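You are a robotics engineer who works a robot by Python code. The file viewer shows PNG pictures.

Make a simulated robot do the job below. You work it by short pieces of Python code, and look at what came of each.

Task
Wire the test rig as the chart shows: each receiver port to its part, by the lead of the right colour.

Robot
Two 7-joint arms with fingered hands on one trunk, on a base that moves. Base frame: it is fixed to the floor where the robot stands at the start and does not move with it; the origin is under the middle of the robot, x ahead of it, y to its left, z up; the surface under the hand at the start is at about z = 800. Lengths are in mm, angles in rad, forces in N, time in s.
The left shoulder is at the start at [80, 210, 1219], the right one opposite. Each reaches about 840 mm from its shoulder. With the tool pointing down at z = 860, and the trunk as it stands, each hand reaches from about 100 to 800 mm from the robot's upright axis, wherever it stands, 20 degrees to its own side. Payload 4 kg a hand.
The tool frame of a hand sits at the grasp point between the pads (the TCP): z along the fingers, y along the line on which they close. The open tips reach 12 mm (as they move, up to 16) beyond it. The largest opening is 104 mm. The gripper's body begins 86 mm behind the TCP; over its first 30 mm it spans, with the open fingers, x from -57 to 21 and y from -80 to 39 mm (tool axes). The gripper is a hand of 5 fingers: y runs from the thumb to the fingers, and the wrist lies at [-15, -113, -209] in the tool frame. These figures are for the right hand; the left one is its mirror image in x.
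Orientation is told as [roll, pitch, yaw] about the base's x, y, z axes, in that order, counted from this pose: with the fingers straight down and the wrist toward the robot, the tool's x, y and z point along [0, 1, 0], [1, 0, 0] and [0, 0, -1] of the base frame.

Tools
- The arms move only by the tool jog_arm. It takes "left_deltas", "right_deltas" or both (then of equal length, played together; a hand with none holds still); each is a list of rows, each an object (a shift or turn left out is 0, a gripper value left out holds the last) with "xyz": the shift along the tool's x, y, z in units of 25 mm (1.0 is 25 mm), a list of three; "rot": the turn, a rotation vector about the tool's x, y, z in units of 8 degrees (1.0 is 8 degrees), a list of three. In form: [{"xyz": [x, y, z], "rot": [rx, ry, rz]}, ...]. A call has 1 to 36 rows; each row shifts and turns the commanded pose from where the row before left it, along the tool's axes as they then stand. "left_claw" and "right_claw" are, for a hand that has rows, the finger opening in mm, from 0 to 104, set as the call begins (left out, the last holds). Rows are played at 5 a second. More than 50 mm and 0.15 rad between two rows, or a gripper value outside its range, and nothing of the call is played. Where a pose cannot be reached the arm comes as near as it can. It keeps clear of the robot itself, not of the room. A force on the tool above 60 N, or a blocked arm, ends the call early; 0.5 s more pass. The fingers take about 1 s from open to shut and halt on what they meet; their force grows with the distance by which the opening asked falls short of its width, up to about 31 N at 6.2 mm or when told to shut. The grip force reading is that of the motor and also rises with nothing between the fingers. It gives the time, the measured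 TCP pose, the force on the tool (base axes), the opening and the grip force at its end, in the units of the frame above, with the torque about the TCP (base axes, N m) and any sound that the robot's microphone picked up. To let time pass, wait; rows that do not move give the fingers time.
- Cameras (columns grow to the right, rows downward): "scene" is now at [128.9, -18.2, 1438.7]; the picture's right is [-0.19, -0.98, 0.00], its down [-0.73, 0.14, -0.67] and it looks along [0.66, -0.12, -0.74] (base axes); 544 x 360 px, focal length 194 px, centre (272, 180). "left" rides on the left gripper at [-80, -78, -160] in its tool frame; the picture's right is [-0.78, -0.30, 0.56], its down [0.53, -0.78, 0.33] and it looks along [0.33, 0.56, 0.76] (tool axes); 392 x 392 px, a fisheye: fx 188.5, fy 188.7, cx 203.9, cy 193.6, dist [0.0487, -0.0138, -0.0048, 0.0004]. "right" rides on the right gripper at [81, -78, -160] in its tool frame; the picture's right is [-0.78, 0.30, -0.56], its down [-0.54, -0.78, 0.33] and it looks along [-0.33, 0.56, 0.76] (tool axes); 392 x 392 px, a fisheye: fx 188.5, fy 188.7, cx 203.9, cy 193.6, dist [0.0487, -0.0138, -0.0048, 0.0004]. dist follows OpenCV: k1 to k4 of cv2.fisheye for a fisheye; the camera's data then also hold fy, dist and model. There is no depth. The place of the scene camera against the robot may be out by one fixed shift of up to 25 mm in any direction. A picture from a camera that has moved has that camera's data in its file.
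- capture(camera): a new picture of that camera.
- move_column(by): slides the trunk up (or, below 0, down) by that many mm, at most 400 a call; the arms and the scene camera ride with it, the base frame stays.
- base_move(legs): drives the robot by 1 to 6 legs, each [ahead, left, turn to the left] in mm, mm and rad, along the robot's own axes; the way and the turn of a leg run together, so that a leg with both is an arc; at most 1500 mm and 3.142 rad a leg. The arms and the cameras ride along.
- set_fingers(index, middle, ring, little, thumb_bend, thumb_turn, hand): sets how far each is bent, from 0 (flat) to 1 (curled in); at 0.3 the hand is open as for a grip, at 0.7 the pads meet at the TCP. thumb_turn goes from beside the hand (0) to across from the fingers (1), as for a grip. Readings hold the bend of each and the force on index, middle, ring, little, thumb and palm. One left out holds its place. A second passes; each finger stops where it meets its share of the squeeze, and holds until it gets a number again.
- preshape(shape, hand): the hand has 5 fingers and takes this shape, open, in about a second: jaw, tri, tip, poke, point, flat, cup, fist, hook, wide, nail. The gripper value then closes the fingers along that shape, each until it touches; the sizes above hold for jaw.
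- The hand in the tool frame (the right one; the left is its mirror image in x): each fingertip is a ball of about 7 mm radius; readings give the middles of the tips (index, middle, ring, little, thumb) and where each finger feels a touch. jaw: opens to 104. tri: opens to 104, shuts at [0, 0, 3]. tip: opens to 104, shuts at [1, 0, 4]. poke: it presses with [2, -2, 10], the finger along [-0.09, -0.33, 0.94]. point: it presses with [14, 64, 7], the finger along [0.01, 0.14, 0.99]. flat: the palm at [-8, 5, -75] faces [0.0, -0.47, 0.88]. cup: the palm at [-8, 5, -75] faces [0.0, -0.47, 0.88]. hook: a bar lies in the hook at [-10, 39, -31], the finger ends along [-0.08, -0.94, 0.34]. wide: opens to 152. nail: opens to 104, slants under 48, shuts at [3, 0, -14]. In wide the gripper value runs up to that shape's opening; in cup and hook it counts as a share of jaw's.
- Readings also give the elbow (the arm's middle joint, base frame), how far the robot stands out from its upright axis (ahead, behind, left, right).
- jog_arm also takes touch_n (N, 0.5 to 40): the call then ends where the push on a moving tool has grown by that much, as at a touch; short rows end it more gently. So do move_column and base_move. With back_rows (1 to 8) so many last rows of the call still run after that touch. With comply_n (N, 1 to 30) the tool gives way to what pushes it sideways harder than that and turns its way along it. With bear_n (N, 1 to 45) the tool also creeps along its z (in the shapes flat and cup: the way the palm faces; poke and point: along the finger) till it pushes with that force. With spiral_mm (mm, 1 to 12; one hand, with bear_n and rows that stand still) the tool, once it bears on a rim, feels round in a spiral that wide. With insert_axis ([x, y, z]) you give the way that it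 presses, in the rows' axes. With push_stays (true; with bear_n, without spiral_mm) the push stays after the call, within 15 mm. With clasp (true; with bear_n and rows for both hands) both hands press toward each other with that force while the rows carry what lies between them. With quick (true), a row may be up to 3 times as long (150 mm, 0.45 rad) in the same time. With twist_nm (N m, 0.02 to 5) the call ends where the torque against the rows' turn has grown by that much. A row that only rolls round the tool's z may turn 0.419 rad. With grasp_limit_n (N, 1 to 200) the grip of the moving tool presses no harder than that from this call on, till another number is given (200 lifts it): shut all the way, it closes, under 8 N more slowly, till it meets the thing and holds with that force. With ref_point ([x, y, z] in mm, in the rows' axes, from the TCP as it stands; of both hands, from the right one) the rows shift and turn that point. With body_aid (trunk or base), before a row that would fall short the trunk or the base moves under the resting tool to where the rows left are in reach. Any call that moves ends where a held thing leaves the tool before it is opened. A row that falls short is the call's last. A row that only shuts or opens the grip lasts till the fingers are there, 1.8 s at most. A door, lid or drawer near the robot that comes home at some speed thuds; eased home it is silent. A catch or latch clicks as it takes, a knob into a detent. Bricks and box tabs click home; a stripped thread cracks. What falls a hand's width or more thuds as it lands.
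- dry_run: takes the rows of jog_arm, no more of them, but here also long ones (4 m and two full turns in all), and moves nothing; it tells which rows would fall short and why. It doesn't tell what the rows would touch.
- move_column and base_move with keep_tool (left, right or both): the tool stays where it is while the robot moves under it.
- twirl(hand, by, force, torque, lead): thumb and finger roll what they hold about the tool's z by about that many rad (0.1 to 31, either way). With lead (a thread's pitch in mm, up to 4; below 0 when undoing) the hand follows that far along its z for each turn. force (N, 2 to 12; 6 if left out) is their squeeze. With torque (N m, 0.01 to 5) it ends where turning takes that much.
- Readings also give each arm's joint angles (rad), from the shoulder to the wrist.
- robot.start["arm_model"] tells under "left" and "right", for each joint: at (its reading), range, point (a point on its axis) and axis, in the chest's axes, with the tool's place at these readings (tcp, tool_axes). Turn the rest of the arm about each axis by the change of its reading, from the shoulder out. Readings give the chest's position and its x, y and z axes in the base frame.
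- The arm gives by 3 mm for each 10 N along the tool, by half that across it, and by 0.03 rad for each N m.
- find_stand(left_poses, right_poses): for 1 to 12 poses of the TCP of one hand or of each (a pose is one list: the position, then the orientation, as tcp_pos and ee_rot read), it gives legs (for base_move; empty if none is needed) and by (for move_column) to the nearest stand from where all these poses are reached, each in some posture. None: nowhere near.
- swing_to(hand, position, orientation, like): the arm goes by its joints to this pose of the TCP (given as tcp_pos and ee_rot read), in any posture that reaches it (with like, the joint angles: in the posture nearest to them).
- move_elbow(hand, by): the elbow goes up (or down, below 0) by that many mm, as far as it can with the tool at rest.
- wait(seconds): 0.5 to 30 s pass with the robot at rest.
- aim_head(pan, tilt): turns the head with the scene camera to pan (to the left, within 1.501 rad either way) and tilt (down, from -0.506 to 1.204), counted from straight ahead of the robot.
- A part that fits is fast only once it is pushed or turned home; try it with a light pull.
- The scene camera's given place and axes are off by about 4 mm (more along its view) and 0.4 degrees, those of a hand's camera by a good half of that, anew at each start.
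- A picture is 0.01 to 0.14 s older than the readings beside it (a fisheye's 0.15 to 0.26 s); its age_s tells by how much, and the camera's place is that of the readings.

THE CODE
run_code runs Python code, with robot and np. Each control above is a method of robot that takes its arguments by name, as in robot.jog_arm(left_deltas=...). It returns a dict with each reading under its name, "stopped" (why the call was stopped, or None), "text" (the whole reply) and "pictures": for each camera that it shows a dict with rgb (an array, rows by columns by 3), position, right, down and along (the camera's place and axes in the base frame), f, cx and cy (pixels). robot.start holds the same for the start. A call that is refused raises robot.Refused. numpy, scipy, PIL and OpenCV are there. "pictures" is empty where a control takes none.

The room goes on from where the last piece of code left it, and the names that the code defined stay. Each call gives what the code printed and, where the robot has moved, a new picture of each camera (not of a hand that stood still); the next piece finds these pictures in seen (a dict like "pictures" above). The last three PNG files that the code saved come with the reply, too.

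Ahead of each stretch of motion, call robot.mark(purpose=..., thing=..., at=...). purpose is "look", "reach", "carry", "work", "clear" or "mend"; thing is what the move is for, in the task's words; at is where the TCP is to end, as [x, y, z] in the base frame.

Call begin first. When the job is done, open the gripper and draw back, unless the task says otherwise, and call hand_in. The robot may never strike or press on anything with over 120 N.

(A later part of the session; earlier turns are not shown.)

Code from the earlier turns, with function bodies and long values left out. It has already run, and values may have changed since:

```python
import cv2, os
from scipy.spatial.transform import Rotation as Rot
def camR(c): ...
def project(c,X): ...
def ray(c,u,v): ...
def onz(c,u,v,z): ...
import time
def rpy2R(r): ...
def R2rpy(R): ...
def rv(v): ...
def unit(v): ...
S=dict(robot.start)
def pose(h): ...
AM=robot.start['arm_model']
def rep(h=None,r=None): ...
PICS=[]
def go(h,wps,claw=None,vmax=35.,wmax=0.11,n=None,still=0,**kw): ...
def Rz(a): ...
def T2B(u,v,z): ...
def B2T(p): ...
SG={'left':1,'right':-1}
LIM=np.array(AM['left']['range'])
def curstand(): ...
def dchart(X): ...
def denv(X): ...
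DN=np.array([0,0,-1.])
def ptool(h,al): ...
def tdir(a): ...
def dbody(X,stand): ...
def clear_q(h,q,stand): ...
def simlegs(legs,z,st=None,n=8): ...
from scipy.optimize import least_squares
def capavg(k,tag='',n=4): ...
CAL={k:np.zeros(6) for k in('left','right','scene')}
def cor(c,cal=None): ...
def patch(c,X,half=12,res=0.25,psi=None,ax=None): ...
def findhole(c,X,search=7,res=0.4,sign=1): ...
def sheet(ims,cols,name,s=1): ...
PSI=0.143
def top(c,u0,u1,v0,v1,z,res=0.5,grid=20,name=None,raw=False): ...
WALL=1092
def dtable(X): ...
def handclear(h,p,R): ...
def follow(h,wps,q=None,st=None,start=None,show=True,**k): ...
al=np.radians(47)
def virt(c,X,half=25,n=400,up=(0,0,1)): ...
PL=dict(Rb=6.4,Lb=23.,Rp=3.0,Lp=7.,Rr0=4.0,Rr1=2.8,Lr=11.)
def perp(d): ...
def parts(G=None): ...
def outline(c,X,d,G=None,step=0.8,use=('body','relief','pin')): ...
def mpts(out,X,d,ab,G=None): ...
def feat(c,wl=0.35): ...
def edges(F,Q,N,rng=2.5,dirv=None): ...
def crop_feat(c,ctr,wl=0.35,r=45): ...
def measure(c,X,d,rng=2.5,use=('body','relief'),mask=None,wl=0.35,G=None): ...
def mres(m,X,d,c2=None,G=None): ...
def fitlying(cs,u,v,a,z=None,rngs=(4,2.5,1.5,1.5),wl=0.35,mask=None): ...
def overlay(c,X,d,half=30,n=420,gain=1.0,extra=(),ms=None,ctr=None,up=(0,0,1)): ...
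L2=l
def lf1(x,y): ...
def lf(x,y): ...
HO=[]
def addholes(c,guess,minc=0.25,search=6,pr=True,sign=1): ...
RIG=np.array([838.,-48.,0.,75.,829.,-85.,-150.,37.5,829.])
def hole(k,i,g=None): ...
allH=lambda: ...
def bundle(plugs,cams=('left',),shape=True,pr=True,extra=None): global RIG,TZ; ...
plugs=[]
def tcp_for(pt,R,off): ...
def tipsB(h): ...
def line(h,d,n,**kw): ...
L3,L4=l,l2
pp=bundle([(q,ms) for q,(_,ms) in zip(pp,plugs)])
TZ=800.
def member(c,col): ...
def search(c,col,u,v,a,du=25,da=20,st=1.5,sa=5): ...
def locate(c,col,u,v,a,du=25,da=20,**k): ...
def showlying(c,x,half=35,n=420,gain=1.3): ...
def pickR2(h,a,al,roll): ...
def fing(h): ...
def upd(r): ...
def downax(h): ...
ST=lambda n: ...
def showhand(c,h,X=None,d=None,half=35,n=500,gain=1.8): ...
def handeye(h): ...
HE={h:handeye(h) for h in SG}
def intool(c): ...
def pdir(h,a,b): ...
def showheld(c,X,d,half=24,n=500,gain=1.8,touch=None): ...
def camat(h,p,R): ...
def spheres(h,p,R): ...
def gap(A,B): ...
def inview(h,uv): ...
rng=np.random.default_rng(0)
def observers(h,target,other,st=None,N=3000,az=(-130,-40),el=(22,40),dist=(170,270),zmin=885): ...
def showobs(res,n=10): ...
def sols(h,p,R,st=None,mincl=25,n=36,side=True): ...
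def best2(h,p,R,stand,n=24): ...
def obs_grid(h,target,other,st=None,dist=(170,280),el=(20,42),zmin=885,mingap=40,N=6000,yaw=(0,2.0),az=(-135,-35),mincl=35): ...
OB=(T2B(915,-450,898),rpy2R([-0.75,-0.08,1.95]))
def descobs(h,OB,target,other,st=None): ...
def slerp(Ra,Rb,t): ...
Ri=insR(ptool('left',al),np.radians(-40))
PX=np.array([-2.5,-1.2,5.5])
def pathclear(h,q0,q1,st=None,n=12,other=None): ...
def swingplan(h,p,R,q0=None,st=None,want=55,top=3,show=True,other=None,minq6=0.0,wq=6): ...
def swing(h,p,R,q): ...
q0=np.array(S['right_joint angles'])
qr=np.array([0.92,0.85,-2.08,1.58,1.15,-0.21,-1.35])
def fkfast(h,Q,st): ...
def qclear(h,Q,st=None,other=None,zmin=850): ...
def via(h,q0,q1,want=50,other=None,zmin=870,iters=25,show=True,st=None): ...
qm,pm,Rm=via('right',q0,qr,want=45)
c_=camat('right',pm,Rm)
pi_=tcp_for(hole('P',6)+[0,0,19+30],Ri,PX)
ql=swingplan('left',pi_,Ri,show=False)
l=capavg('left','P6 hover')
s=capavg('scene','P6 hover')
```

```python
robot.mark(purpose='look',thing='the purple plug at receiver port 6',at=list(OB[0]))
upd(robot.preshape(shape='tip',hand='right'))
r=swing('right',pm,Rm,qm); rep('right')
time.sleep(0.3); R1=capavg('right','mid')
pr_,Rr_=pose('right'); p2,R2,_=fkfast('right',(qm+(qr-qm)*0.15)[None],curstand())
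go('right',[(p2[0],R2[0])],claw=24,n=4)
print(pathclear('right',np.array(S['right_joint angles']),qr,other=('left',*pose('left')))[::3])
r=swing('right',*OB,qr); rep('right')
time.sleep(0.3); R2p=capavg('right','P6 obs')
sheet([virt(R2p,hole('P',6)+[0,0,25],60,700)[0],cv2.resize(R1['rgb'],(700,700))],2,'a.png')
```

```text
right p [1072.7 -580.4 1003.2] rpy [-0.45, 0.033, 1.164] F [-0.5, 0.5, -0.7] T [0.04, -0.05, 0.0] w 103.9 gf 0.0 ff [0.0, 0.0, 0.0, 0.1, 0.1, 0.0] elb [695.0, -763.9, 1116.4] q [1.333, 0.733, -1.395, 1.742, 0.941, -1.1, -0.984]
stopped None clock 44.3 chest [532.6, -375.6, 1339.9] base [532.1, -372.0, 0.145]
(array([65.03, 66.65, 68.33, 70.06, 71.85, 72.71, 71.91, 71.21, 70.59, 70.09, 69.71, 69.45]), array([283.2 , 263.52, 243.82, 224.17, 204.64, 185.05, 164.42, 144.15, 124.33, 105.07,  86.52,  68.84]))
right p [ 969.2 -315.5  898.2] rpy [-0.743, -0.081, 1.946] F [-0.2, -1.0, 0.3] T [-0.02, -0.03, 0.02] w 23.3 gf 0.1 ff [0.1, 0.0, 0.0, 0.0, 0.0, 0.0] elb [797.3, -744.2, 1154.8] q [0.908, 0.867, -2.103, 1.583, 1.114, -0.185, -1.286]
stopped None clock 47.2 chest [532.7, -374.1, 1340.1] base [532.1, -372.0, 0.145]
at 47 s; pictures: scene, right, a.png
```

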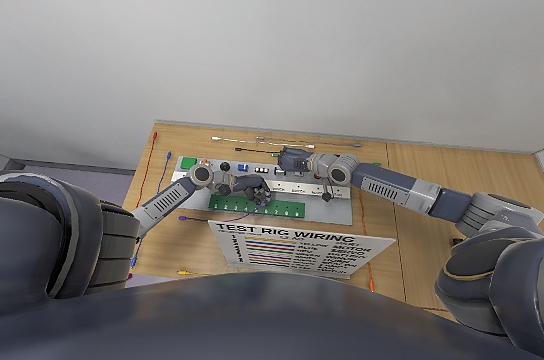

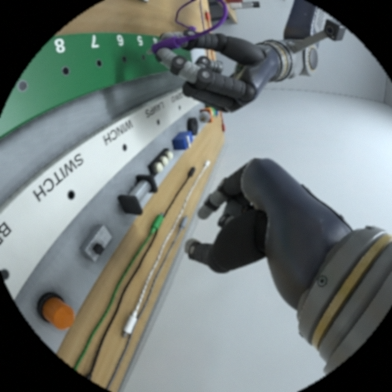

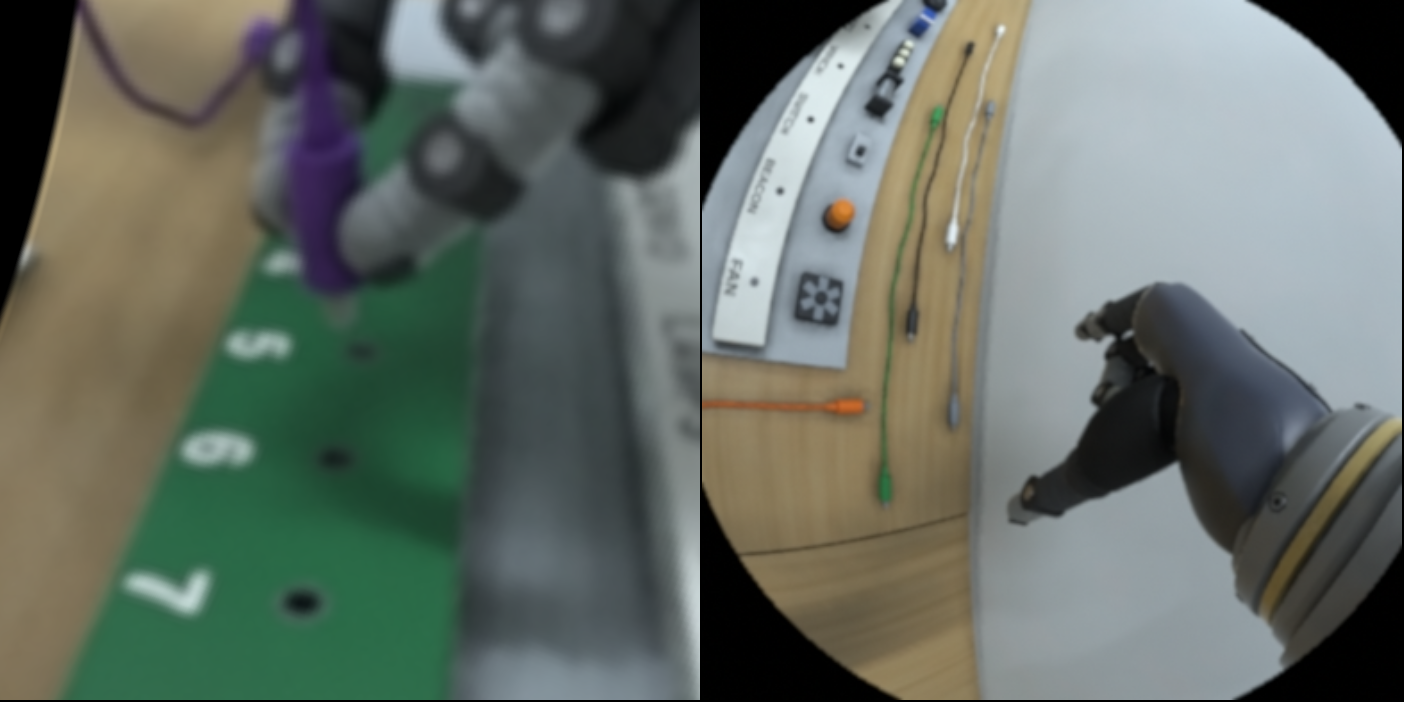

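```python
Lh=l; Ls2=[c_ for c_ in PICS if c_['cam']=='left' and c_['tag']=='stand2'][-1]
def handmask(c):
    """True where the own hand may be in the picture"""
    poly={'left':[(0,215),(60,212),(95,175),(135,150),(165,153),(212,195),(228,235),(240,285),(225,297),(140,255),(115,300),(110,392),(0,392)]}
    poly['right']=[(400-x,y+2) for x,y in poly['left']]
    M=np.zeros((392,392),np.uint8); cv2.fillPoly(M,[np.array(poly[c['cam']],np.int32)],1); return M>0
def autoholes(c,skip=(),only=None,minc=0.3,search=4.5,maxd=520):
    c2=cor(c); HM=handmask(c); G={}
    for k,X in allH().items():
        if k in skip or (only and k not in only): continue
        uv=project(c2,X); w=c2['position']-X
        if np.linalg.norm(w)>maxd or w[2]/np.linalg.norm(w)<0.3: continue
        if not(6<uv[0]<386 and 6<uv[1]<386) or np.hypot(uv[0]-204,uv[1]-194)>205 or HM[int(uv[1]),int(uv[0])]: continue
        G[k]=X
    addholes(c,G,minc,search)
autoholes(Lh); autoholes(Ls2); autoholes(R1,search=7); autoholes(R2p,search=6,skip=[('P',i) for i in(1,2,3,4)]+[('S',i) for i in(1,2,3)])
def showholes(cs,name='a.png'):
    ims=[]
    for c_ in cs:
        im=np.ascontiguousarray(cv2.resize(c_['rgb'],None,fx=1.8,fy=1.8,interpolation=cv2.INTER_CUBIC))
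        for o in HO:
            if o[0] is c_: cv2.circle(im,tuple(int(round((k+.5)*1.8-.5)) for k in o[3]),8,(255,0,0),1)
        ims.append(im)
    sheet(ims,2,name)
showholes([Lh,R2p])
```

```text
S7:[ 1.1 -1.4]/0.69 S8:[ 1.1 -2.7]/0.54 S9:[ 1.4 -3.7]/0.39 P2:[0.2 2. ]/0.70 P3:[0.4 1.6]/0.34 P4:[0.4 1. ]/0.61 P9:[ 0.5 -0.8]/0.44
S1:[-0.6  0.6]/0.83 S2:[-0.5  0.3]/0.82
S6:[-3.3  7.9]/0.50 S7:[-3.2  6.5]/0.64 S8:[-3.1  5.5]/0.62 S9:[-3.   4.3]/0.47
S5:[-2.8  2.6]/0.50 S6:[-2.1  1.5]/0.76 S7:[-1.6  0.5]/0.95 P6:[-3.2  2.4]/0.44 P7:[-2.6  1.9]/0.74 P8:[-2.2  1.3]/0.70
at 47 s; pictures: a.png
```

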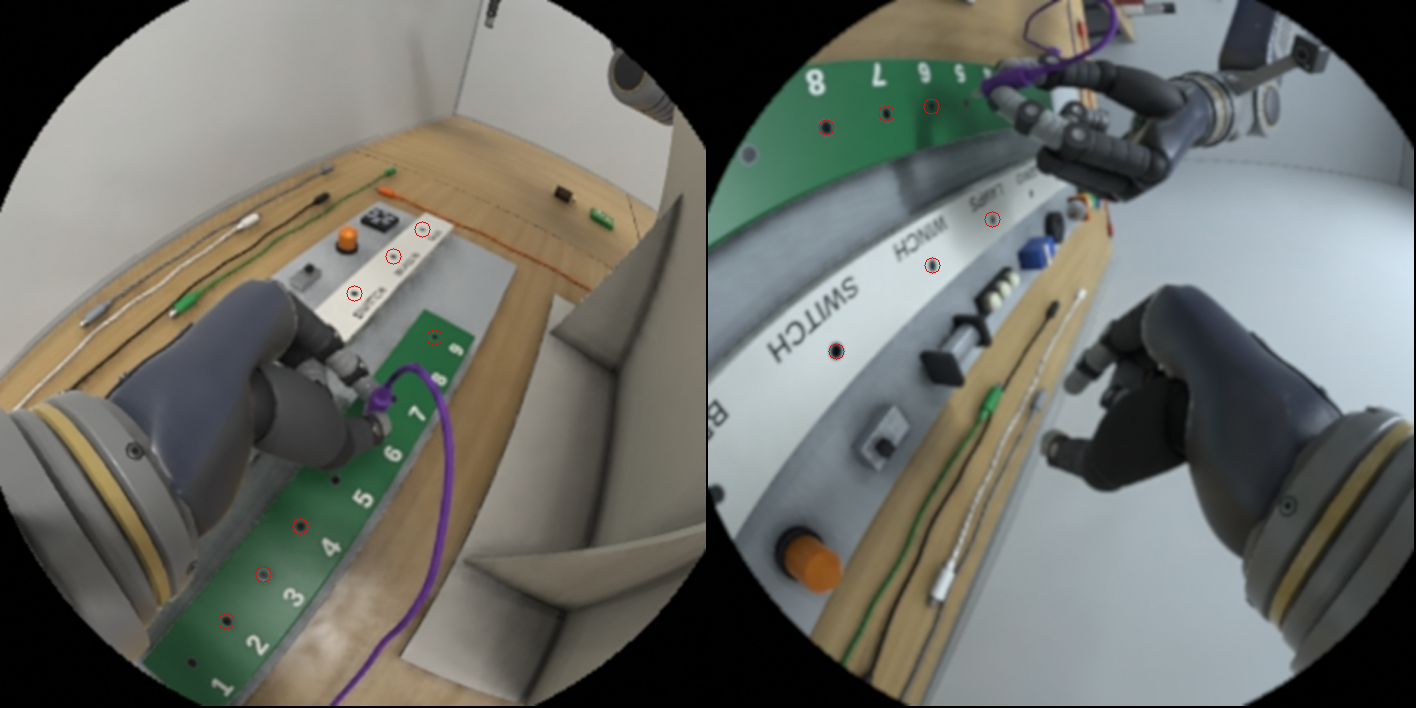

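```python
addholes(Lh,{k:hole(*k) for k in[('P',1),('P',5)]},0.3,4)
def bundle(plugs=(),cams=('left','right'),pr=True,tz0=800.5):
    global RIG,TZ
    pics=[]
    for c_ in [o[0] for o in HO if o[0]['cam'] in cams]+[m['c'] for _,ms in plugs for m in ms]:
        if not any(c_ is k for k in pics): pics.append(c_)
    idx={id(k):i for i,k in enumerate(pics)}; skey=lambda b:tuple(np.round(np.array(b[:2])/25+0.01))
    stands=sorted({skey(c_['base']) for c_ in pics}); cur=skey(S['robot x, y, heading'])
    n0=6*len(cams); x0=np.r_[np.concatenate([CAL[k] for k in cams]),RIG,TZ,np.concatenate([p[0][:3] for p in plugs]) if plugs else [],np.zeros(6*len(pics)),np.zeros(3*len(stands))]
    byp=[[o for o in HO if o[0] is c_] for c_ in pics]
    def unpack(x):
        cal=dict(zip(cams,x[:n0].reshape(-1,6))); rig=x[n0:n0+9]; tz=x[n0+9]; j=n0+10
        pp=x[j:j+3*len(plugs)].reshape(-1,3); j+=3*len(plugs); pe=x[j:j+6*len(pics)].reshape(-1,6); se=x[j+6*len(pics):].reshape(-1,3); C=[]
        for k,c_ in enumerate(pics):
            c2=cor(c_,cal[c_['cam']]+pe[k]); sk=skey(c_['base'])
            if sk!=cur:
                e=se[stands.index(sk)]; M=Rz(e[2]); b=np.array(c_['base'][:2]+[0]); c2['position']=b+M@(c2['position']-b)+[e[0],e[1],0]
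                for a in('right','down','along'): c2[a]=M@c2[a]
            C.append(c2)
        return cal,rig,tz,pp,pe,se,C
    def res(x,split=False):
        cal,rig,tz,pp,pe,se,C=unpack(x); H={(k,i):hole(k,i,rig) for k in'SP' for i in range(1,10)}
        r1=[((project(C[k],np.array([H[o[1:3]] for o in L_]))-np.array([o[3] for o in L_]))/0.15).ravel() for k,L_ in enumerate(byp) if L_]
        r2=[mres(m,T2B(q[0],q[1],tz+PL['Rb']),tdir(q[2]),C[idx[id(m['c'])]])/0.7 for q,(_,ms) in zip(pp,plugs) for m in ms]
        r3=[np.r_[cal[k][:3]/(15 if k=='scene' else 2.5),cal[k][3:]/0.005] for k in cams]+[(pe/[.55,.55,.55,.0012,.0012,.0012]).ravel(),(se/[1.5,1.5,.002]).ravel(),[(rig[4]-rig[8])/2,(rig[3]-2*rig[7])/0.5,rig[2]/0.02,(tz-tz0)/0.7]]
        return (r1,r2,r3) if split else np.concatenate(r1+r2+r3)
    sol=least_squares(res,x0,loss='soft_l1',f_scale=2,x_scale='jac',max_nfev=20)
    cal,rig,tz,pp,pe,se,C=unpack(sol.x); sd=np.sqrt(np.diag(np.linalg.pinv(sol.jac.T@sol.jac))); r1,r2,r3=res(sol.x,True)
    if pr:
        for k in cams: print(k,cal[k][:3],cal[k][3:]*1000)
        print('sd',sd[:n0]*np.tile([1,1,1,1e3,1e3,1e3],len(cams))); print('rig',rig,'yaw mrad %.1f'%(rig[2]*1e3),'sd',sd[n0:n0+9],'tz %.2f'%tz)
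        print('stand err',(se*[1,1,1e3]).round(1).tolist(),'hole rms',[round(float(np.sqrt(np.mean(k**2))*.15),2) for k in r1]); print('pic err rms',np.sqrt((pe**2).mean(0))*[1,1,1,1e3,1e3,1e3])
    CAL.update({k:v.copy() for k,v in cal.items()}); RIG=rig.copy(); TZ=tz
    for k,c_ in enumerate(pics): c_['pe']=pe[k].copy()
    return pp
def cor(c,cal=None):
    d=CAL[c['cam']]+c.get('pe',0) if cal is None else cal
    M=camR(c); U,_,V=np.linalg.svd(M); M=U@V
    o=dict(c); o['position']=np.array(c['position'])+M.T@d[:3]; o['right'],o['down'],o['along']=rv(d[3:]).T@M
    return o
def intool(c):
    h=c['cam']; o=dict(c); o.pop('pe',None); o['position']=HE[h][0]; o['right'],o['down'],o['along']=HE[h][1]; o['tcp']=(np.zeros(3),np.eye(3)); return o
plugs3=[(q,ms) for q,(_,ms) in list(zip(pp,plugs))[:3]]
t0=time.time(); pp3=bundle(plugs3); print(pp3,time.time()-t0)
HE={h:handeye(h) for h in SG}; print(HE['left'][0],HE['left'][2],HE['right'][0],HE['right'][2])
```

```text
P1:[0.1 2.2]/0.50 P5:[0.1 0.9]/0.66
left [1.21 3.52 0.54] [-1.86  3.8   1.3 ]
right [ 0.98 -0.53  2.84] [-8.21  0.62 -4.78]
sd [0.54 0.83 0.88 1.28 1.33 1.48 0.92 0.99 0.87 2.45 2.81 2.32]
rig [ 834.09  -48.14   -0.     75.98  824.64  -85.85 -152.01   37.96  824.6 ] yaw mrad -1.4 sd [0.83 0.93 0.   0.11 0.66 0.21 0.33 0.07 0.7 ] tz 801.20
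stand err [[-0.8, 0.3, 0.4], [0.1, 0.3, 0.1], [0.0, 0.0, 0.0]] hole rms [0.04, 0.08, 0.08, 0.04, 0.09, 0.09]
pic err rms [0.47 0.43 0.27 0.68 0.45 0.37]
[[1046.5    26.33    0.27]
 [ 926.49   49.55   -0.46]
 [1017.08  140.13    5.15]] 13.220173120498657
[ -81.07  -79.59 -160.23] [0.65 1.06 1.24] [  80.48  -78.95 -159.84] [0.65 0.92 1.01]
at 47 s; pictures: none, as the robot has not moved
```

```python
def register(c,pr=True,skip=(),minc=0.3,search=3.5):
    """refine this picture's camera pose on the holes it shows"""
    c.pop('pe',None); n0=len(HO); 
    import io,contextlib
    with contextlib.redirect_stdout(io.StringIO()): autoholes(c,skip=set(skip)|set(USED),minc=minc,search=search)
    L_=HO[n0:]; del HO[n0:]
    for it in range(4):
        if not L_: print('no holes'); return 0
        X=np.array([hole(*o[1:3]) for o in L_]); U=np.array([o[3] for o in L_])
        f=lambda e:np.r_[((project(cor(c,CAL[c['cam']]+e),X)-U)/0.15).ravel(),e/[.7,.7,.7,.0015,.0015,.0015]]
        sol=least_squares(f,np.zeros(6),loss='soft_l1',f_scale=1.5,x_scale=[1,1,1,.002,.002,.002]); e=np.linalg.norm(sol.fun[:-6].reshape(-1,2),axis=1)*.15
        if e.max()<0.5: break
        L_=[o for o,k in zip(L_,e) if k<e.max()]
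    c['pe']=sol.x; c['holes']=L_
    if pr: print(c['cam'],'holes',['%s%d'%o[1:3] for o in L_],'err',e.round(2),'shift',sol.x[:3].round(1),(sol.x[3:]*1e3).round(1))
    return len(L_)
USED=[]
def segdist(o,P_,A,B):
    """distance of the sight lines o->P (ending at P) from the segment AB"""
    T_=A+np.linspace(0,1,12)[:,None]*(B-A); D=P_-o; L_=np.linalg.norm(D,axis=1); D=D/L_[:,None]
    s_=np.minimum((T_-o)@D.T,L_[None]-1.5); return np.linalg.norm(T_[:,None]-(o+s_[...,None]*D[None]),axis=2).min(0)
def occl(h,p,R,tips):
    ti,th=tips[0],tips[4]
    return [(p+R@a,p+R@b,r_) for a,b,r_ in [(ti,ti+[0,16,-13],7.3),(ti+[0,16,-13],ti+[0,30,-35],9),(th,th+[0,-16,-8],9.0),(th+[0,-16,-10],th+[0,-35,-45],11)]]
def meas_held(c,X,d,occ,rng_,use=('body','relief'),wl=0.35):
    m=measure(c,X,d,rng_,use=use,wl=wl); P_=mpts(m['out'],X,d,m['ab']); o=cor(c)['position']
    for A,B,r_ in occ: m['w']=m['w']*(segdist(o,P_,A,B)>r_)
    s_=(P_-X)@d; m['w']=m['w']*(s_>-PL['Lb']/2-PL['Lr']+0.5)
    return m
def fitheld(h,cs,x0,rngs=(3,2,1.3,1.2),prior=(4,1.5,4,15,6),pose_=None,wl=0.35):
    """x = plug middle (tool axes), pitch and sideways angle in degrees"""
    p,R=pose_ or pose(h); occ=occl(h,p,R,np.array(S[h+'_fingertips'])); x=np.array(x0,float)
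    f=lambda x:(p+R@x[:3],R@pdir(h,x[3],x[4]))
    for rg in rngs:
        ms=[meas_held(c_,*f(x),occ,rg,wl=wl) for c_ in cs]
        sol=least_squares(lambda x:np.r_[np.concatenate([mres(m,*f(x))/0.5 for m in ms]),(x-x0)/prior],x,loss='soft_l1',f_scale=0.8); x=sol.x
    X,d=f(x); tip=X+d*(PL['Lb']/2+PL['Lp'])
    dt=B2T(d); print('held',x,'sd',np.sqrt(np.diag(np.linalg.inv(sol.jac.T@sol.jac))).round(1),'rms %.2f'%(np.sqrt(np.mean(sol.fun**2))*.5),'tip',B2T(tip),'lean of pin u,v deg',np.degrees(dt[:2]).round(1))
    return x,X,d,ms
def showfit(c,X,d,ms=None,holes=(),half=28,n=500,gain=1.3,ctr=None):
    up=(0,0,1) if abs(unit(X-cor(c)['position'])[2])<0.8 else tuple(Rz(PSI)[:,0])
    ctr=X+6*d if ctr is None else ctr
    im,vc=virt(c,ctr,half,n,up); im=np.ascontiguousarray(np.clip(im*gain,0,255).astype(np.uint8)); I=lambda q:tuple(int(round(k)) for k in q)
    for o in outline(vc,X,d,step=9)[0]: cv2.circle(im,I(o[0]),1,(255,255,0),-1)
    for H_ in holes:
        for a in np.linspace(0,2*np.pi,16,endpoint=False): cv2.circle(im,I(project(vc,H_+3*np.array([np.cos(a),np.sin(a),0]))),1,(255,60,60),-1)
    for m in ms or []:
        if m['c'] is c:
            c2=cor(c)
            for e,w in zip(m['E'],m['w']):
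                if w>0.3: cv2.circle(im,I(project(vc,c2['position']+200*ray(c2,*e))),1,(0,255,255),-1)
    return im
upd(robot.wait(seconds=0.5)); 
La=capavg('left','P6 hover2'); Ra=capavg('right','P6 obs2'); register(La); register(Ra,skip=[('P',i) for i in(1,2,3,4)]+[('S',i) for i in(1,2,3)])
x,X,d,ms=fitheld('left',[La,Ra],[-2.5,-1.2,5.5,55,0]); print('hole',B2T(hole('P',6)))
sheet([showfit(c_,X,d,ms,[hole('P',6)],n=650) for c_ in(La,Ra)],2,'a.png')
```

```text
left holes ['S7', 'S8', 'S9', 'P2', 'P3', 'P4', 'P9'] err [0.1  0.08 0.08 0.16 0.07 0.11 0.08] shift [-0.7 -0.2 -0.7] [-0.4  0.5  2.6]
right holes ['S5', 'S6', 'S7', 'P6', 'P7', 'P8'] err [0.16 0.04 0.12 0.09 0.03 0.07] shift [-0.5 -0.8 -0.2] [-0.2  0.1  0.9]
held [-2.89 -1.86  5.01 44.58  5.45] sd [0.6 0.4 0.1 2.9 3.7] rms 0.30 tip [ 748.63 -390.49  854.2 ] lean of pin u,v deg [ 5.7 -1.5]
hole [ 747.76 -389.81  824.6 ]
at 48 s; pictures: scene, a.png
```

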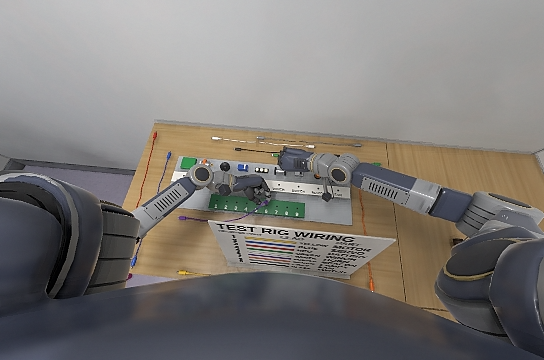

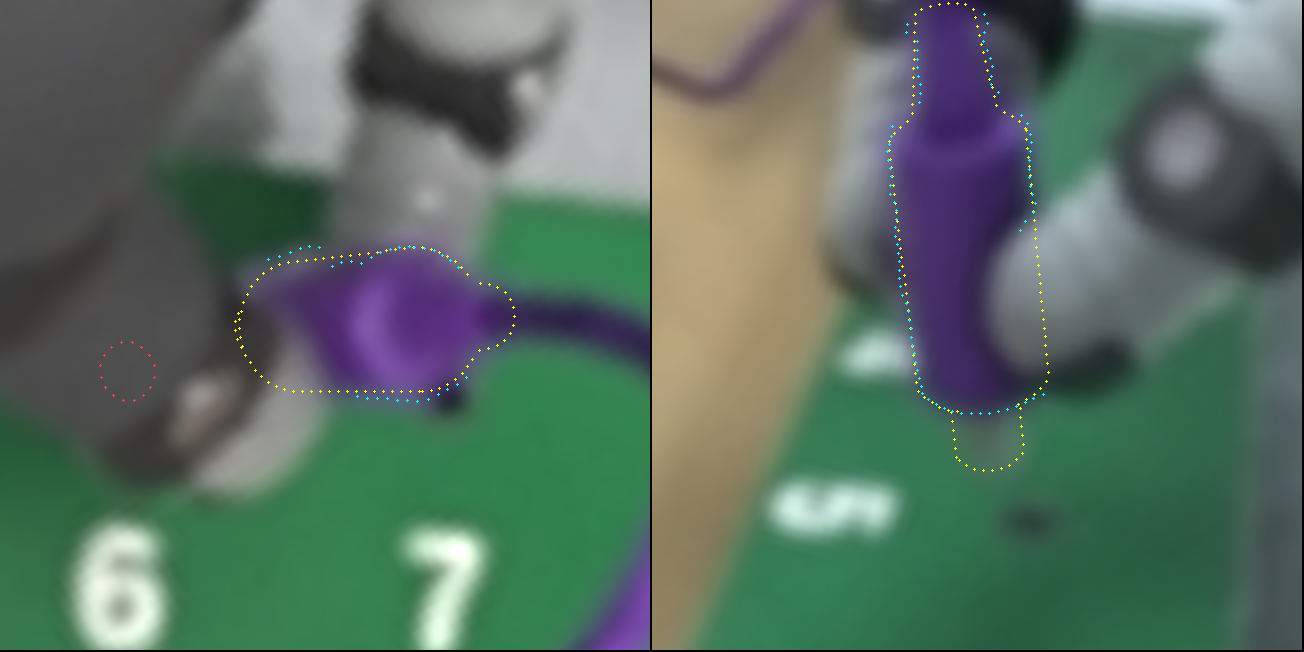

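```python
def rot2(a,b):
    x=np.cross(a,b); return rv(unit(x)*np.arctan2(np.linalg.norm(x),a@b)) if np.linalg.norm(x)>1e-9 else np.eye(3)
TL=lambda:PL['Lb']/2+PL['Lp']
def align(h,X,d,tgt,gain=1.0,**kw):
    p,R=pose(h); tip=X+d*TL(); M=rv(Rot.from_matrix(rot2(d,DN)).as_rotvec()*gain)
    return go(h,[(tgt+M@(p-tip),M@R)],**kw)
PL['Rp']=2.6
H6=hole('P',6)
robot.mark(purpose='work',thing='the purple plug into receiver port 6',at=list(H6+[0,0,14]))
align('left',X,d,H6+[0,0,3.5],vmax=10,still=1); rep('left'); fing('left')
time.sleep(0.3)
La=capavg('left','P6 low'); Ra=capavg('right','P6 low'); register(La); register(Ra,skip=[('P',i) for i in(1,2,3,4,5,6)]+[('S',i) for i in(1,2,3,4)])
x,X,d,ms=fitheld('left',[La,Ra],x); print('hole',B2T(H6))
sheet([showfit(c_,X,d,ms,[H6],n=650,gain=1.6) for c_ in(La,Ra)],2,'a.png')
```

```text
left p [ 800.  -275.7  846.1] rpy [-0.795, 0.093, -0.556] F [0.2, -0.3, -0.6] T [0.01, -0.01, 0.0] w 7.7 gf 3.4 ff [3.5, 0.0, 0.0, 0.1, 3.6, 0.0] elb [545.1, 26.8, 1103.8] q [1.543, 0.634, -2.218, 1.485, 1.607, -0.846, -0.485]
stopped None clock 49.1 chest [532.8, -374.0, 1340.1] base [532.1, -372.0, 0.145]
TEXT: ["left joints allow a turn about the tool's z of: [2.443, -3.316]"]
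tips [-0.7, 9.6, 4.4] [1.0, -12.2, 2.7] touch [[-2.1, 5.0, 4.7], None, None, None, [-1.3, -6.8, 4.4]] ff [3.5, 0.0, 0.0, 0.1, 3.6, 0.0] w 7.7 gf 3.4 meanF None world [ 757.34 -395.67  842.64  742.27 -379.86  844.64]
left holes ['S7', 'S8', 'S9', 'P2', 'P8', 'P9'] err [0.04 0.09 0.11 0.09 0.11 0.15] shift [ 0.5 -1.7 -1.8] [-0.2  1.4  1.2]
right holes ['S5', 'S6', 'S7', 'P7', 'P8'] err [0.18 0.02 0.1  0.06 0.04] shift [-0.4 -0.9 -0.1] [-0.5  0.2  0.8]
held [-4.63 -2.1   3.2  44.61  3.44] sd [0.5 0.3 0.2 2.2 2.4] rms 0.28 tip [ 746.95 -389.49  828.37] lean of pin u,v deg [-1.5  1.1]
hole [ 747.76 -389.81  824.6 ]
at 49 s; pictures: scene, left, a.png
```

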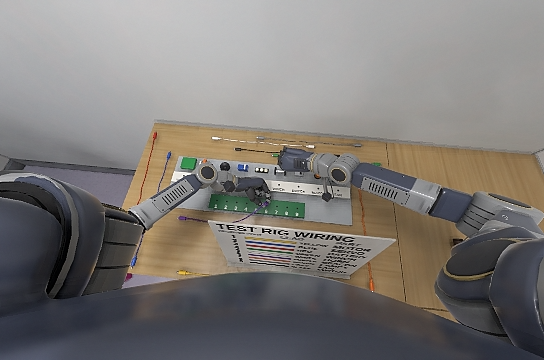

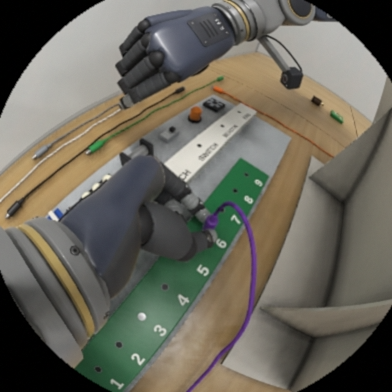

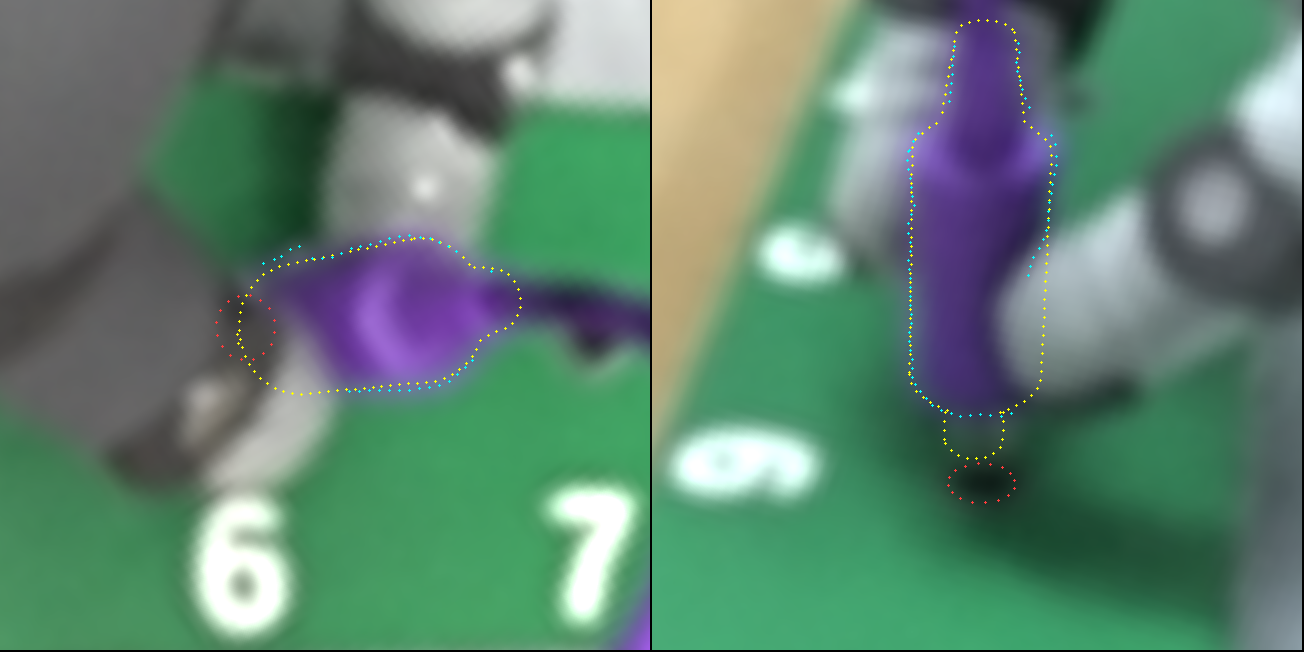

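```python
tip=X+d*TL(); dl=H6-tip; dl[2]=-1
line('left',dl,1)
r=line('left',[0,0,-11],11,touch_n=3); rep('left'); fing('left')
time.sleep(0.3)
La=capavg('left','P6 touch'); Ra=capavg('right','P6 touch'); register(La); register(Ra,skip=[('P',i) for i in(1,2,3,4,5,6)]+[('S',i) for i in(1,2,3,4)])
x,X,d,ms=fitheld('left',[La,Ra],x); print('hole',B2T(H6))
sheet([showfit(c_,X,d,ms,[H6],n=650,gain=1.6) for c_ in(La,Ra)],2,'a.png')
```

```text
left p [ 801.3 -276.4  843.4] rpy [-0.794, 0.093, -0.555] F [-0.2, -0.6, 1.0] T [-0.03, -0.02, 0.0] w 6.6 gf 5.7 ff [5.8, 0.0, 0.2, 0.0, 5.5, 0.0] elb [544.5, 24.4, 1103.6] q [1.536, 0.623, -2.213, 1.47, 1.609, -0.846, -0.496]
stopped stopped in row 5 (left hand): the force on the tool changed by as much as was asked; the commanded pose now lies on the row's line, as far along as the tool got clock 51.0 chest [532.6, -374.1, 1340.1] base [532.1, -372.0, 0.145]
TEXT: ["left joints allow a turn about the tool's z of: [2.443, -3.316]", "stopped in row 5 (left hand): the force on the tool changed by as much as was asked; the commanded pose now lies on the row's line, as far along as the tool got"]
tips [-0.9, 9.1, 3.6] [1.0, -12.2, 2.7] touch [[-2.1, 4.8, 5.0], None, None, None, [-0.5, -8.3, 4.5]] ff [5.8, 0.0, 0.2, 0.0, 5.5, 0.0] w 6.6 gf 5.7 meanF None world [ 758.48 -395.94  840.68  743.45 -380.75  841.94]
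left holes ['S7', 'S8', 'S9', 'P2', 'P4', 'P8', 'P9'] err [0.06 0.13 0.1  0.06 0.17 0.07 0.12] shift [-0.  -0.3 -0.8] [-1.3  1.1  2. ]
right holes ['S5', 'S6', 'S7', 'P7', 'P8'] err [0.18 0.04 0.1  0.04 0.04] shift [-0.5 -1.  -0.1] [-0.5  0.2  0.9]
held [-4.58 -2.45  4.67 49.1   7.67] sd [0.5 0.3 0.2 2.5 2.7] rms 0.22 tip [ 747.29 -392.88  824.69] lean of pin u,v deg [-1.1 -5. ]
hole [ 747.76 -389.81  824.6 ]
at 51 s; pictures: scene, left, a.png
```

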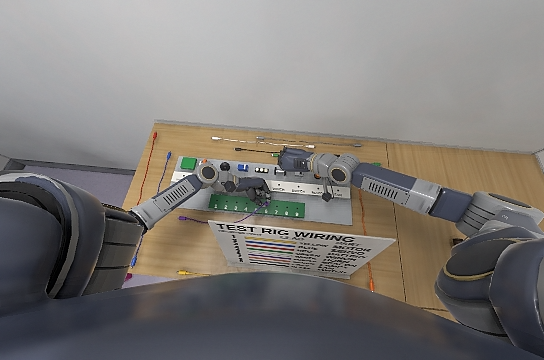

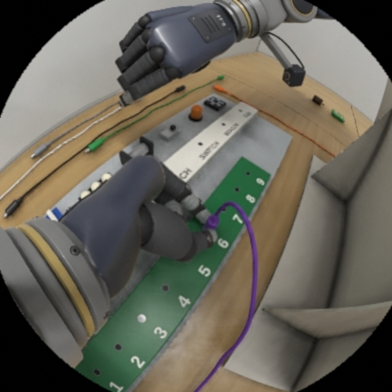

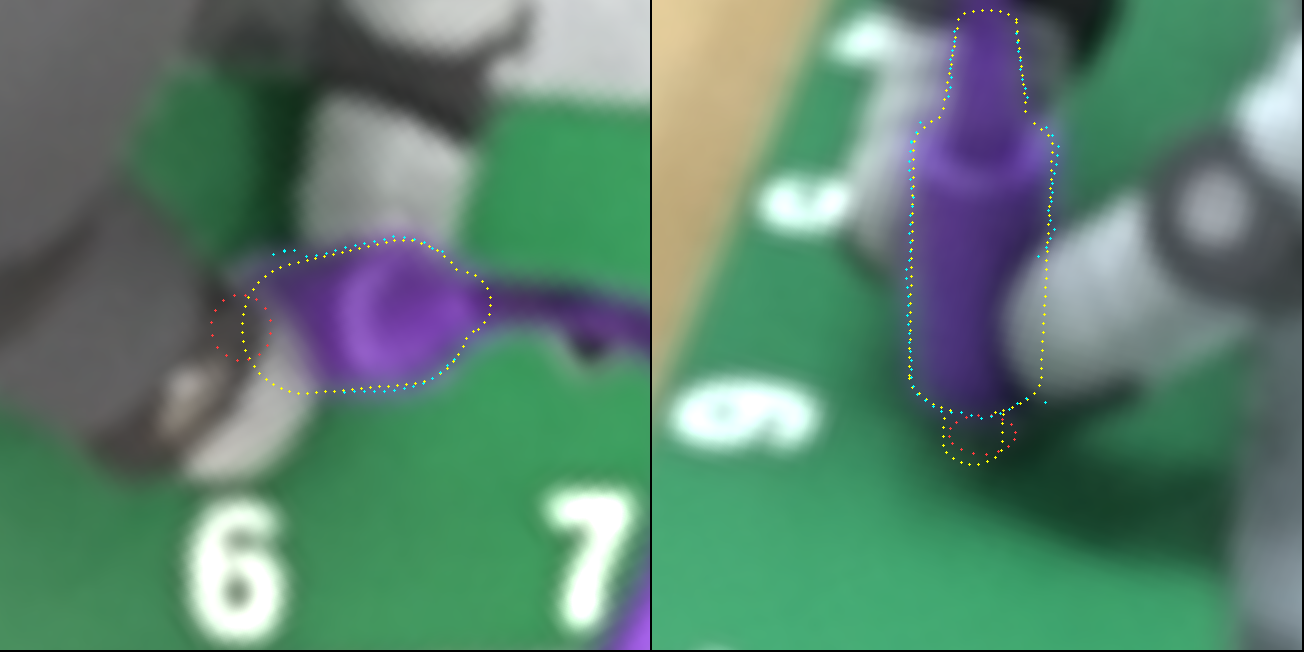

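```python
def ticks(c,X,d,half=16,n=480,gain=1.6,lo=None):
    ctr=X+13*d; im,vc=virt(c,ctr,half,n); 
    a,b=np.percentile(im,1),np.percentile(im,97); im=np.ascontiguousarray(np.clip((im-a)/(b-a)*255,0,255).astype(np.uint8)); I=lambda q:tuple(int(round(k)) for k in q)
    for o in outline(vc,X,d,step=12)[0]: cv2.circle(im,I(o[0]),1,(255,0,255),-1)
    return im
ims=[]
for c_ in (L2,L3,Ls2):
    xx,_=locate(c_,'blue',926.5,49.5,0,du=6,da=5); ims.append(ticks(c_,T2B(xx[0],xx[1],TZ+PL['Rb']),tdir(xx[2])))
for c_,col,g_ in ((R2p,'green',(971,-407,90)),(R2p,'white',(1029,-555,-90)),(R1,'orange',(930,-745,0))):
    xx,_=locate(c_,col,*g_,du=15,da=10); ims.append(ticks(c_,T2B(xx[0],xx[1],TZ+PL['Rb']),tdir(xx[2])))
sheet(ims,3,'a.png')
```

```text
blue search [928.   49.5  -5. ] 0.99 fit [926.32  49.22  -0.34] 0.13
blue search [925.   49.5  -5. ] 0.99 fit [926.34  49.22  -0.47] 0.22
blue search [925.   49.5   0. ] 0.97 fit [925.77  49.65  -0.31] 0.18
green search [ 971.  -402.5   90. ] 0.92 fit [ 971.14 -403.48   91.72] 0.30
white search [1032.  -550.5  -85. ] 0.85 fit [1029.68 -550.87  -89.07] 0.48
orange search [ 931.5 -745.     5. ] 0.85 fit [ 931.98 -744.43    3.26] 0.17
at 51 s; pictures: a.png
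```

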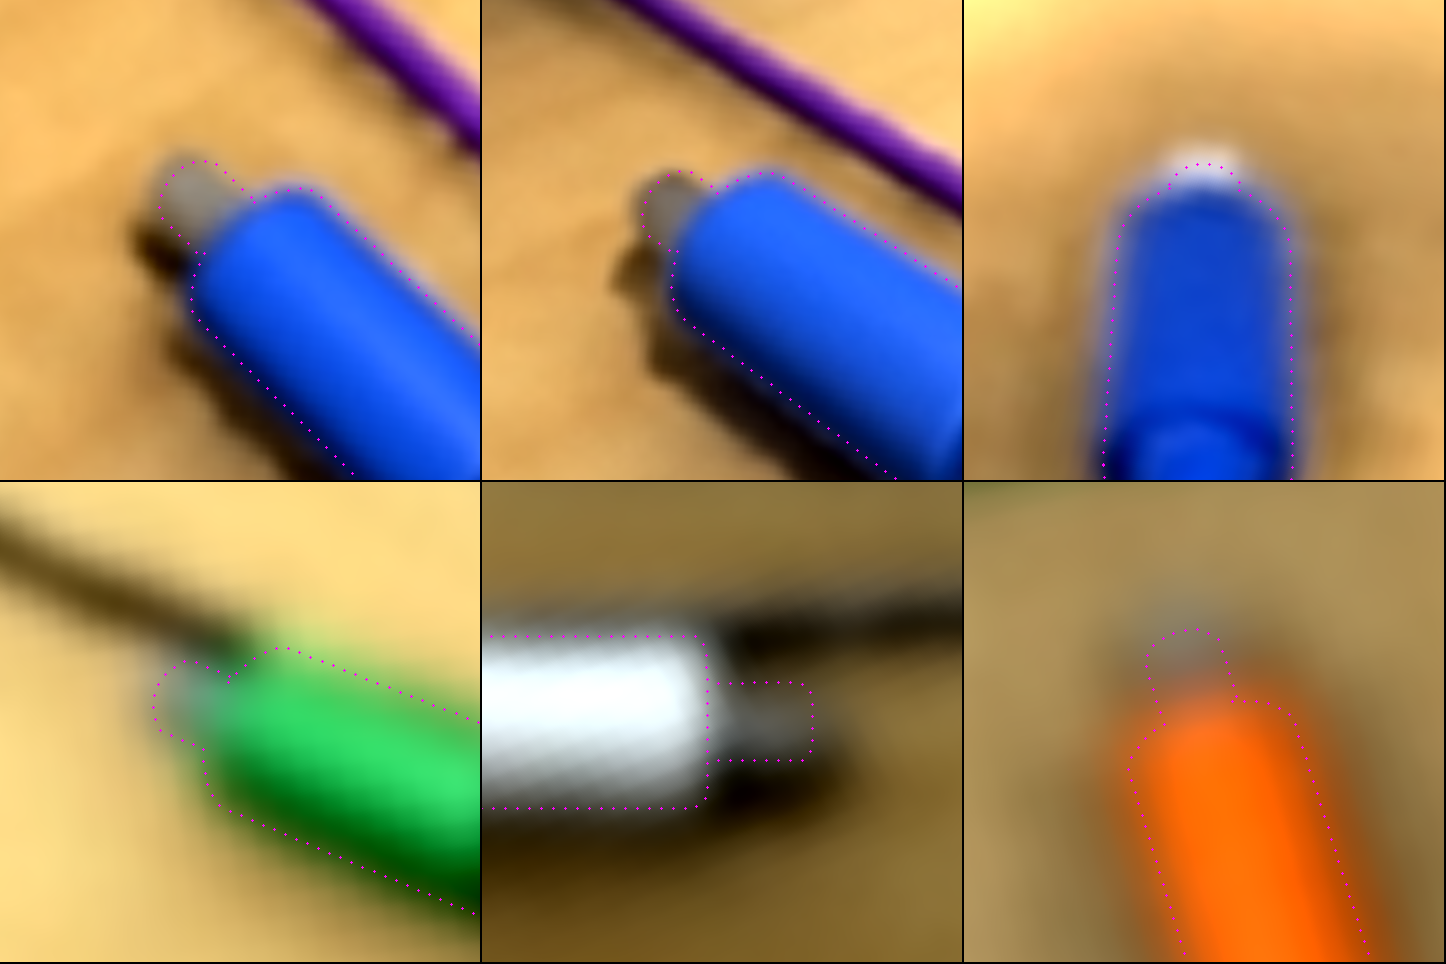

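```python
PL.update(Lp=8.,Rp=2.75,Rb=5.85)
SK6=[('P',i) for i in(1,2,3,4,5,6)]+[('S',i) for i in(1,2,3,4)]
def look2(h,x,H,skip=(),tag='',show=True,gain=1.6,**k):
    o='right' if h=='left' else 'left'
    time.sleep(0.3); a=capavg(h,tag); b=capavg(o,tag); na=register(a,pr=False); nb=register(b,pr=False,skip=skip)
    print('holes used',na,nb,end=' ')
    x,X,d,ms=fitheld(h,[a,b],x,**k); print('tip - hole',B2T(X+d*TL()-H),'middle - hole',B2T(X-H))
    if show: sheet([showfit(c_,X,d,ms,[H],n=520,gain=gain,half=26) for c_ in(a,b)],2,'a.png')
    return x,X,d
line('left',T2B(0.3,1.8,2.5),2)
upd(robot.jog_arm(left_deltas=ST(3),left_claw=0,grasp_limit_n=16)); rep('left'); fing('left')
x,X,d=look2('left',x,H6,SK6)
```

```text
left p [ 801.8 -274.8  846.8] rpy [-0.794, 0.093, -0.555] F [0.2, 0.1, -0.8] T [-0.02, 0.0, 0.02] w 4.1 gf 7.3 ff [6.5, 0.0, 0.0, 0.1, 7.0, 0.1] elb [544.3, 26.3, 1102.6] q [1.536, 0.63, -2.21, 1.478, 1.609, -0.85, -0.489]
stopped None clock 52.6 chest [532.6, -374.0, 1340.1] base [532.1, -372.0, 0.145]
TEXT: ["left joints allow a turn about the tool's z of: [2.443, -3.316]"]
tips [-0.8, 9.1, 4.3] [1.1, -12.5, 2.3] touch [[-1.2, 4.0, 5.3], None, None, None, [-0.6, -6.2, 4.6]] ff [6.5, 0.0, 0.0, 0.1, 7.0, 0.1] w 4.1 gf 7.3 meanF [-0.72, 0.12, -0.07] world [ 758.89 -394.72  843.52  744.19 -378.79  845.57]
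holes used 7 5 held [-3.37 -2.36  5.99 49.63  6.02] sd [0.5 0.3 0.2 2.4 2.5] rms 0.17 tip [ 747.31 -391.24  825.31] lean of pin u,v deg [-2.7 -4.4]
tip - hole [-0.45 -1.43  0.71] middle - hole [ 0.5   0.09 20.63]
at 53 s; pictures: scene, a.png
```

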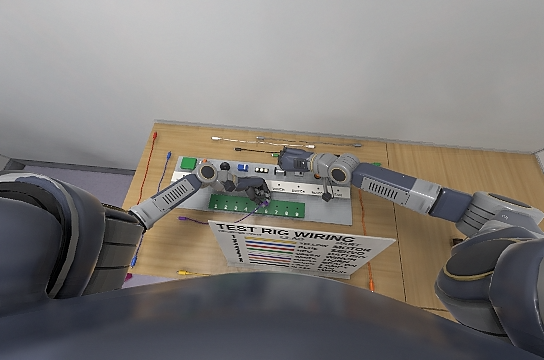

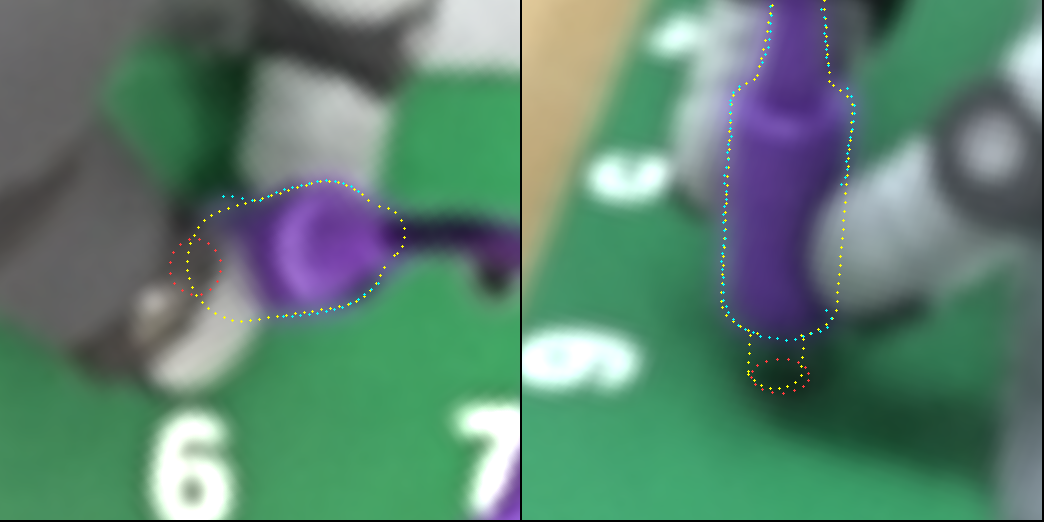

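```python
align('left',X,d,H6+[0,0,1.5],vmax=10)
r=line('left',[0,0,-10],10,touch_n=4); rep('left'); fing('left')
x,X,d=look2('left',x,H6,SK6)
```

```text
left p [ 798.6 -277.1  841. ] rpy [-0.706, 0.108, -0.544] F [0.1, 0.2, 0.2] T [0.0, 0.04, -0.01] w 0.3 gf 13.9 ff [0.0, 0.0, 0.0, 0.0, 0.0, 0.0] elb [545.2, 34.0, 1110.9] q [1.529, 0.656, -2.262, 1.538, 1.489, -0.766, -0.393]
stopped stopped in row 9 (left hand): the held thing left the tool; the commanded pose is now the measured one clock 57.4 chest [532.7, -374.0, 1340.1] base [532.0, -372.0, 0.145]
TEXT: ["left joints allow a turn about the tool's z of: [2.618, -2.443]", 'stopped in row 9 (left hand): the held thing left the tool; the commanded pose is now the measured one']
tips [-2.3, 5.1, 4.5] [1.1, -6.9, 2.8] touch None ff [0.0, 0.0, 0.0, 0.0, 0.0, 0.0] w 0.3 gf 13.9 meanF None world [ 751.76 -394.78  838.53  744.8  -384.29  838.92]
holes used 8 4 held [-2.2  -0.81  4.87 41.23 10.74] sd [0.7 0.4 0.3 2.1 3. ] rms 0.48 tip [ 750.13 -389.97  819.09] lean of pin u,v deg [8.7 3.4]
tip - hole [ 2.38 -0.16 -5.51] middle - hole [-0.67 -1.34 14.22]
at 58 s; pictures: scene, left, a.png
```

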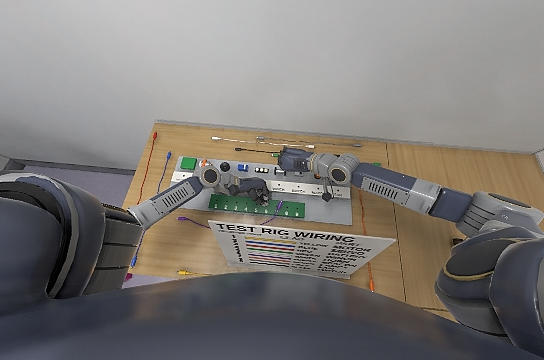

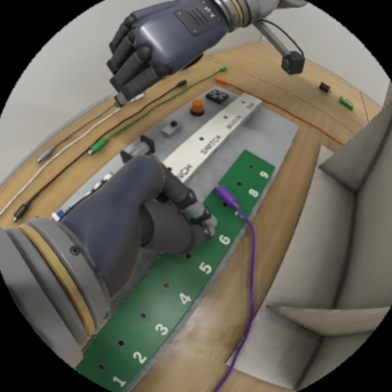

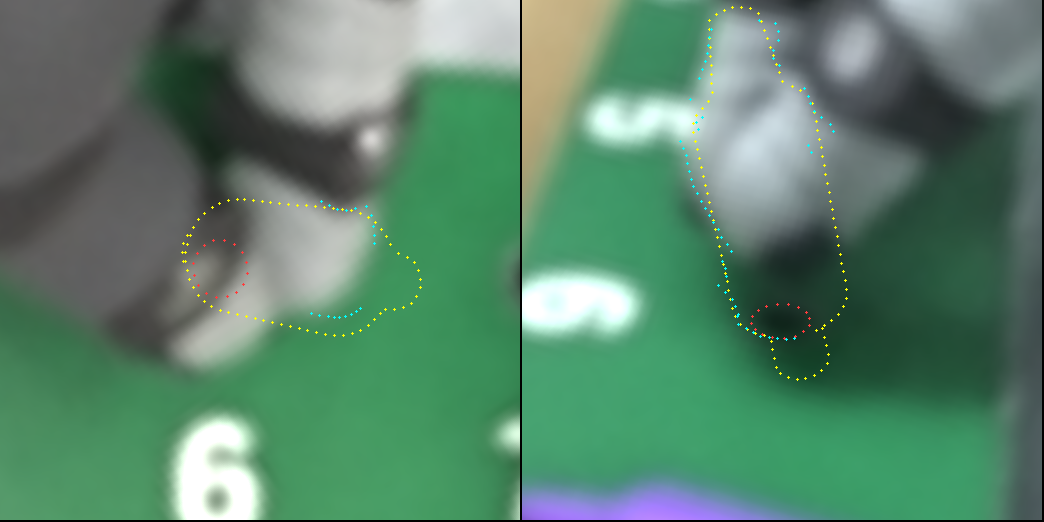

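```python
La,Ra=PICS[-2],PICS[-1]
def fitfree(cs,X0,d0,rngs=(5,3,2,1.3,1.2),wl=0.35,zp=None):
    az=np.arctan2(B2T(d0)[1],B2T(d0)[0]); x=np.r_[B2T(X0),np.degrees(az),np.degrees(np.arcsin(d0[2]))]; x0=x.copy()
    f=lambda x:(T2B(*x[:3]),tdir(x[3])*np.cos(np.radians(x[4]))+np.array([0,0,np.sin(np.radians(x[4]))]))
    for rg in rngs:
        ms=[meas_held(c_,*f(x),[],rg,wl=wl) for c_ in cs]
        sol=least_squares(lambda x:np.r_[np.concatenate([mres(m,*f(x))/0.5 for m in ms]),(x-x0)/[20,20,zp or 20,30,10]],x,loss='soft_l1',f_scale=0.8); x=sol.x
    print('free',x,'rms %.2f'%(np.sqrt(np.mean(sol.fun**2))*.5)); return x,*f(x),ms
a_=onz(cor(La),222,192,830.5); b_=onz(cor(La),235,205,830.5); print(B2T(a_),B2T(b_))
xf,Xf,df,ms=fitfree([La,Ra],(a_+b_)/2,unit(a_-b_))
sheet([showfit(c_,Xf,df,ms,n=520,half=45) for c_ in(La,Ra)],2,'a.png')
s=capavg('scene'); top(s,560,1000,-700,100,815,0.6,40,'b.png')
```

```text
[ 758.14 -436.59  830.5 ] [ 736.45 -430.71  830.5 ]
free [ 749.39 -437.46  832.96  -15.95    1.7 ] rms 0.43
at 58 s; pictures: a.png, b.png
```

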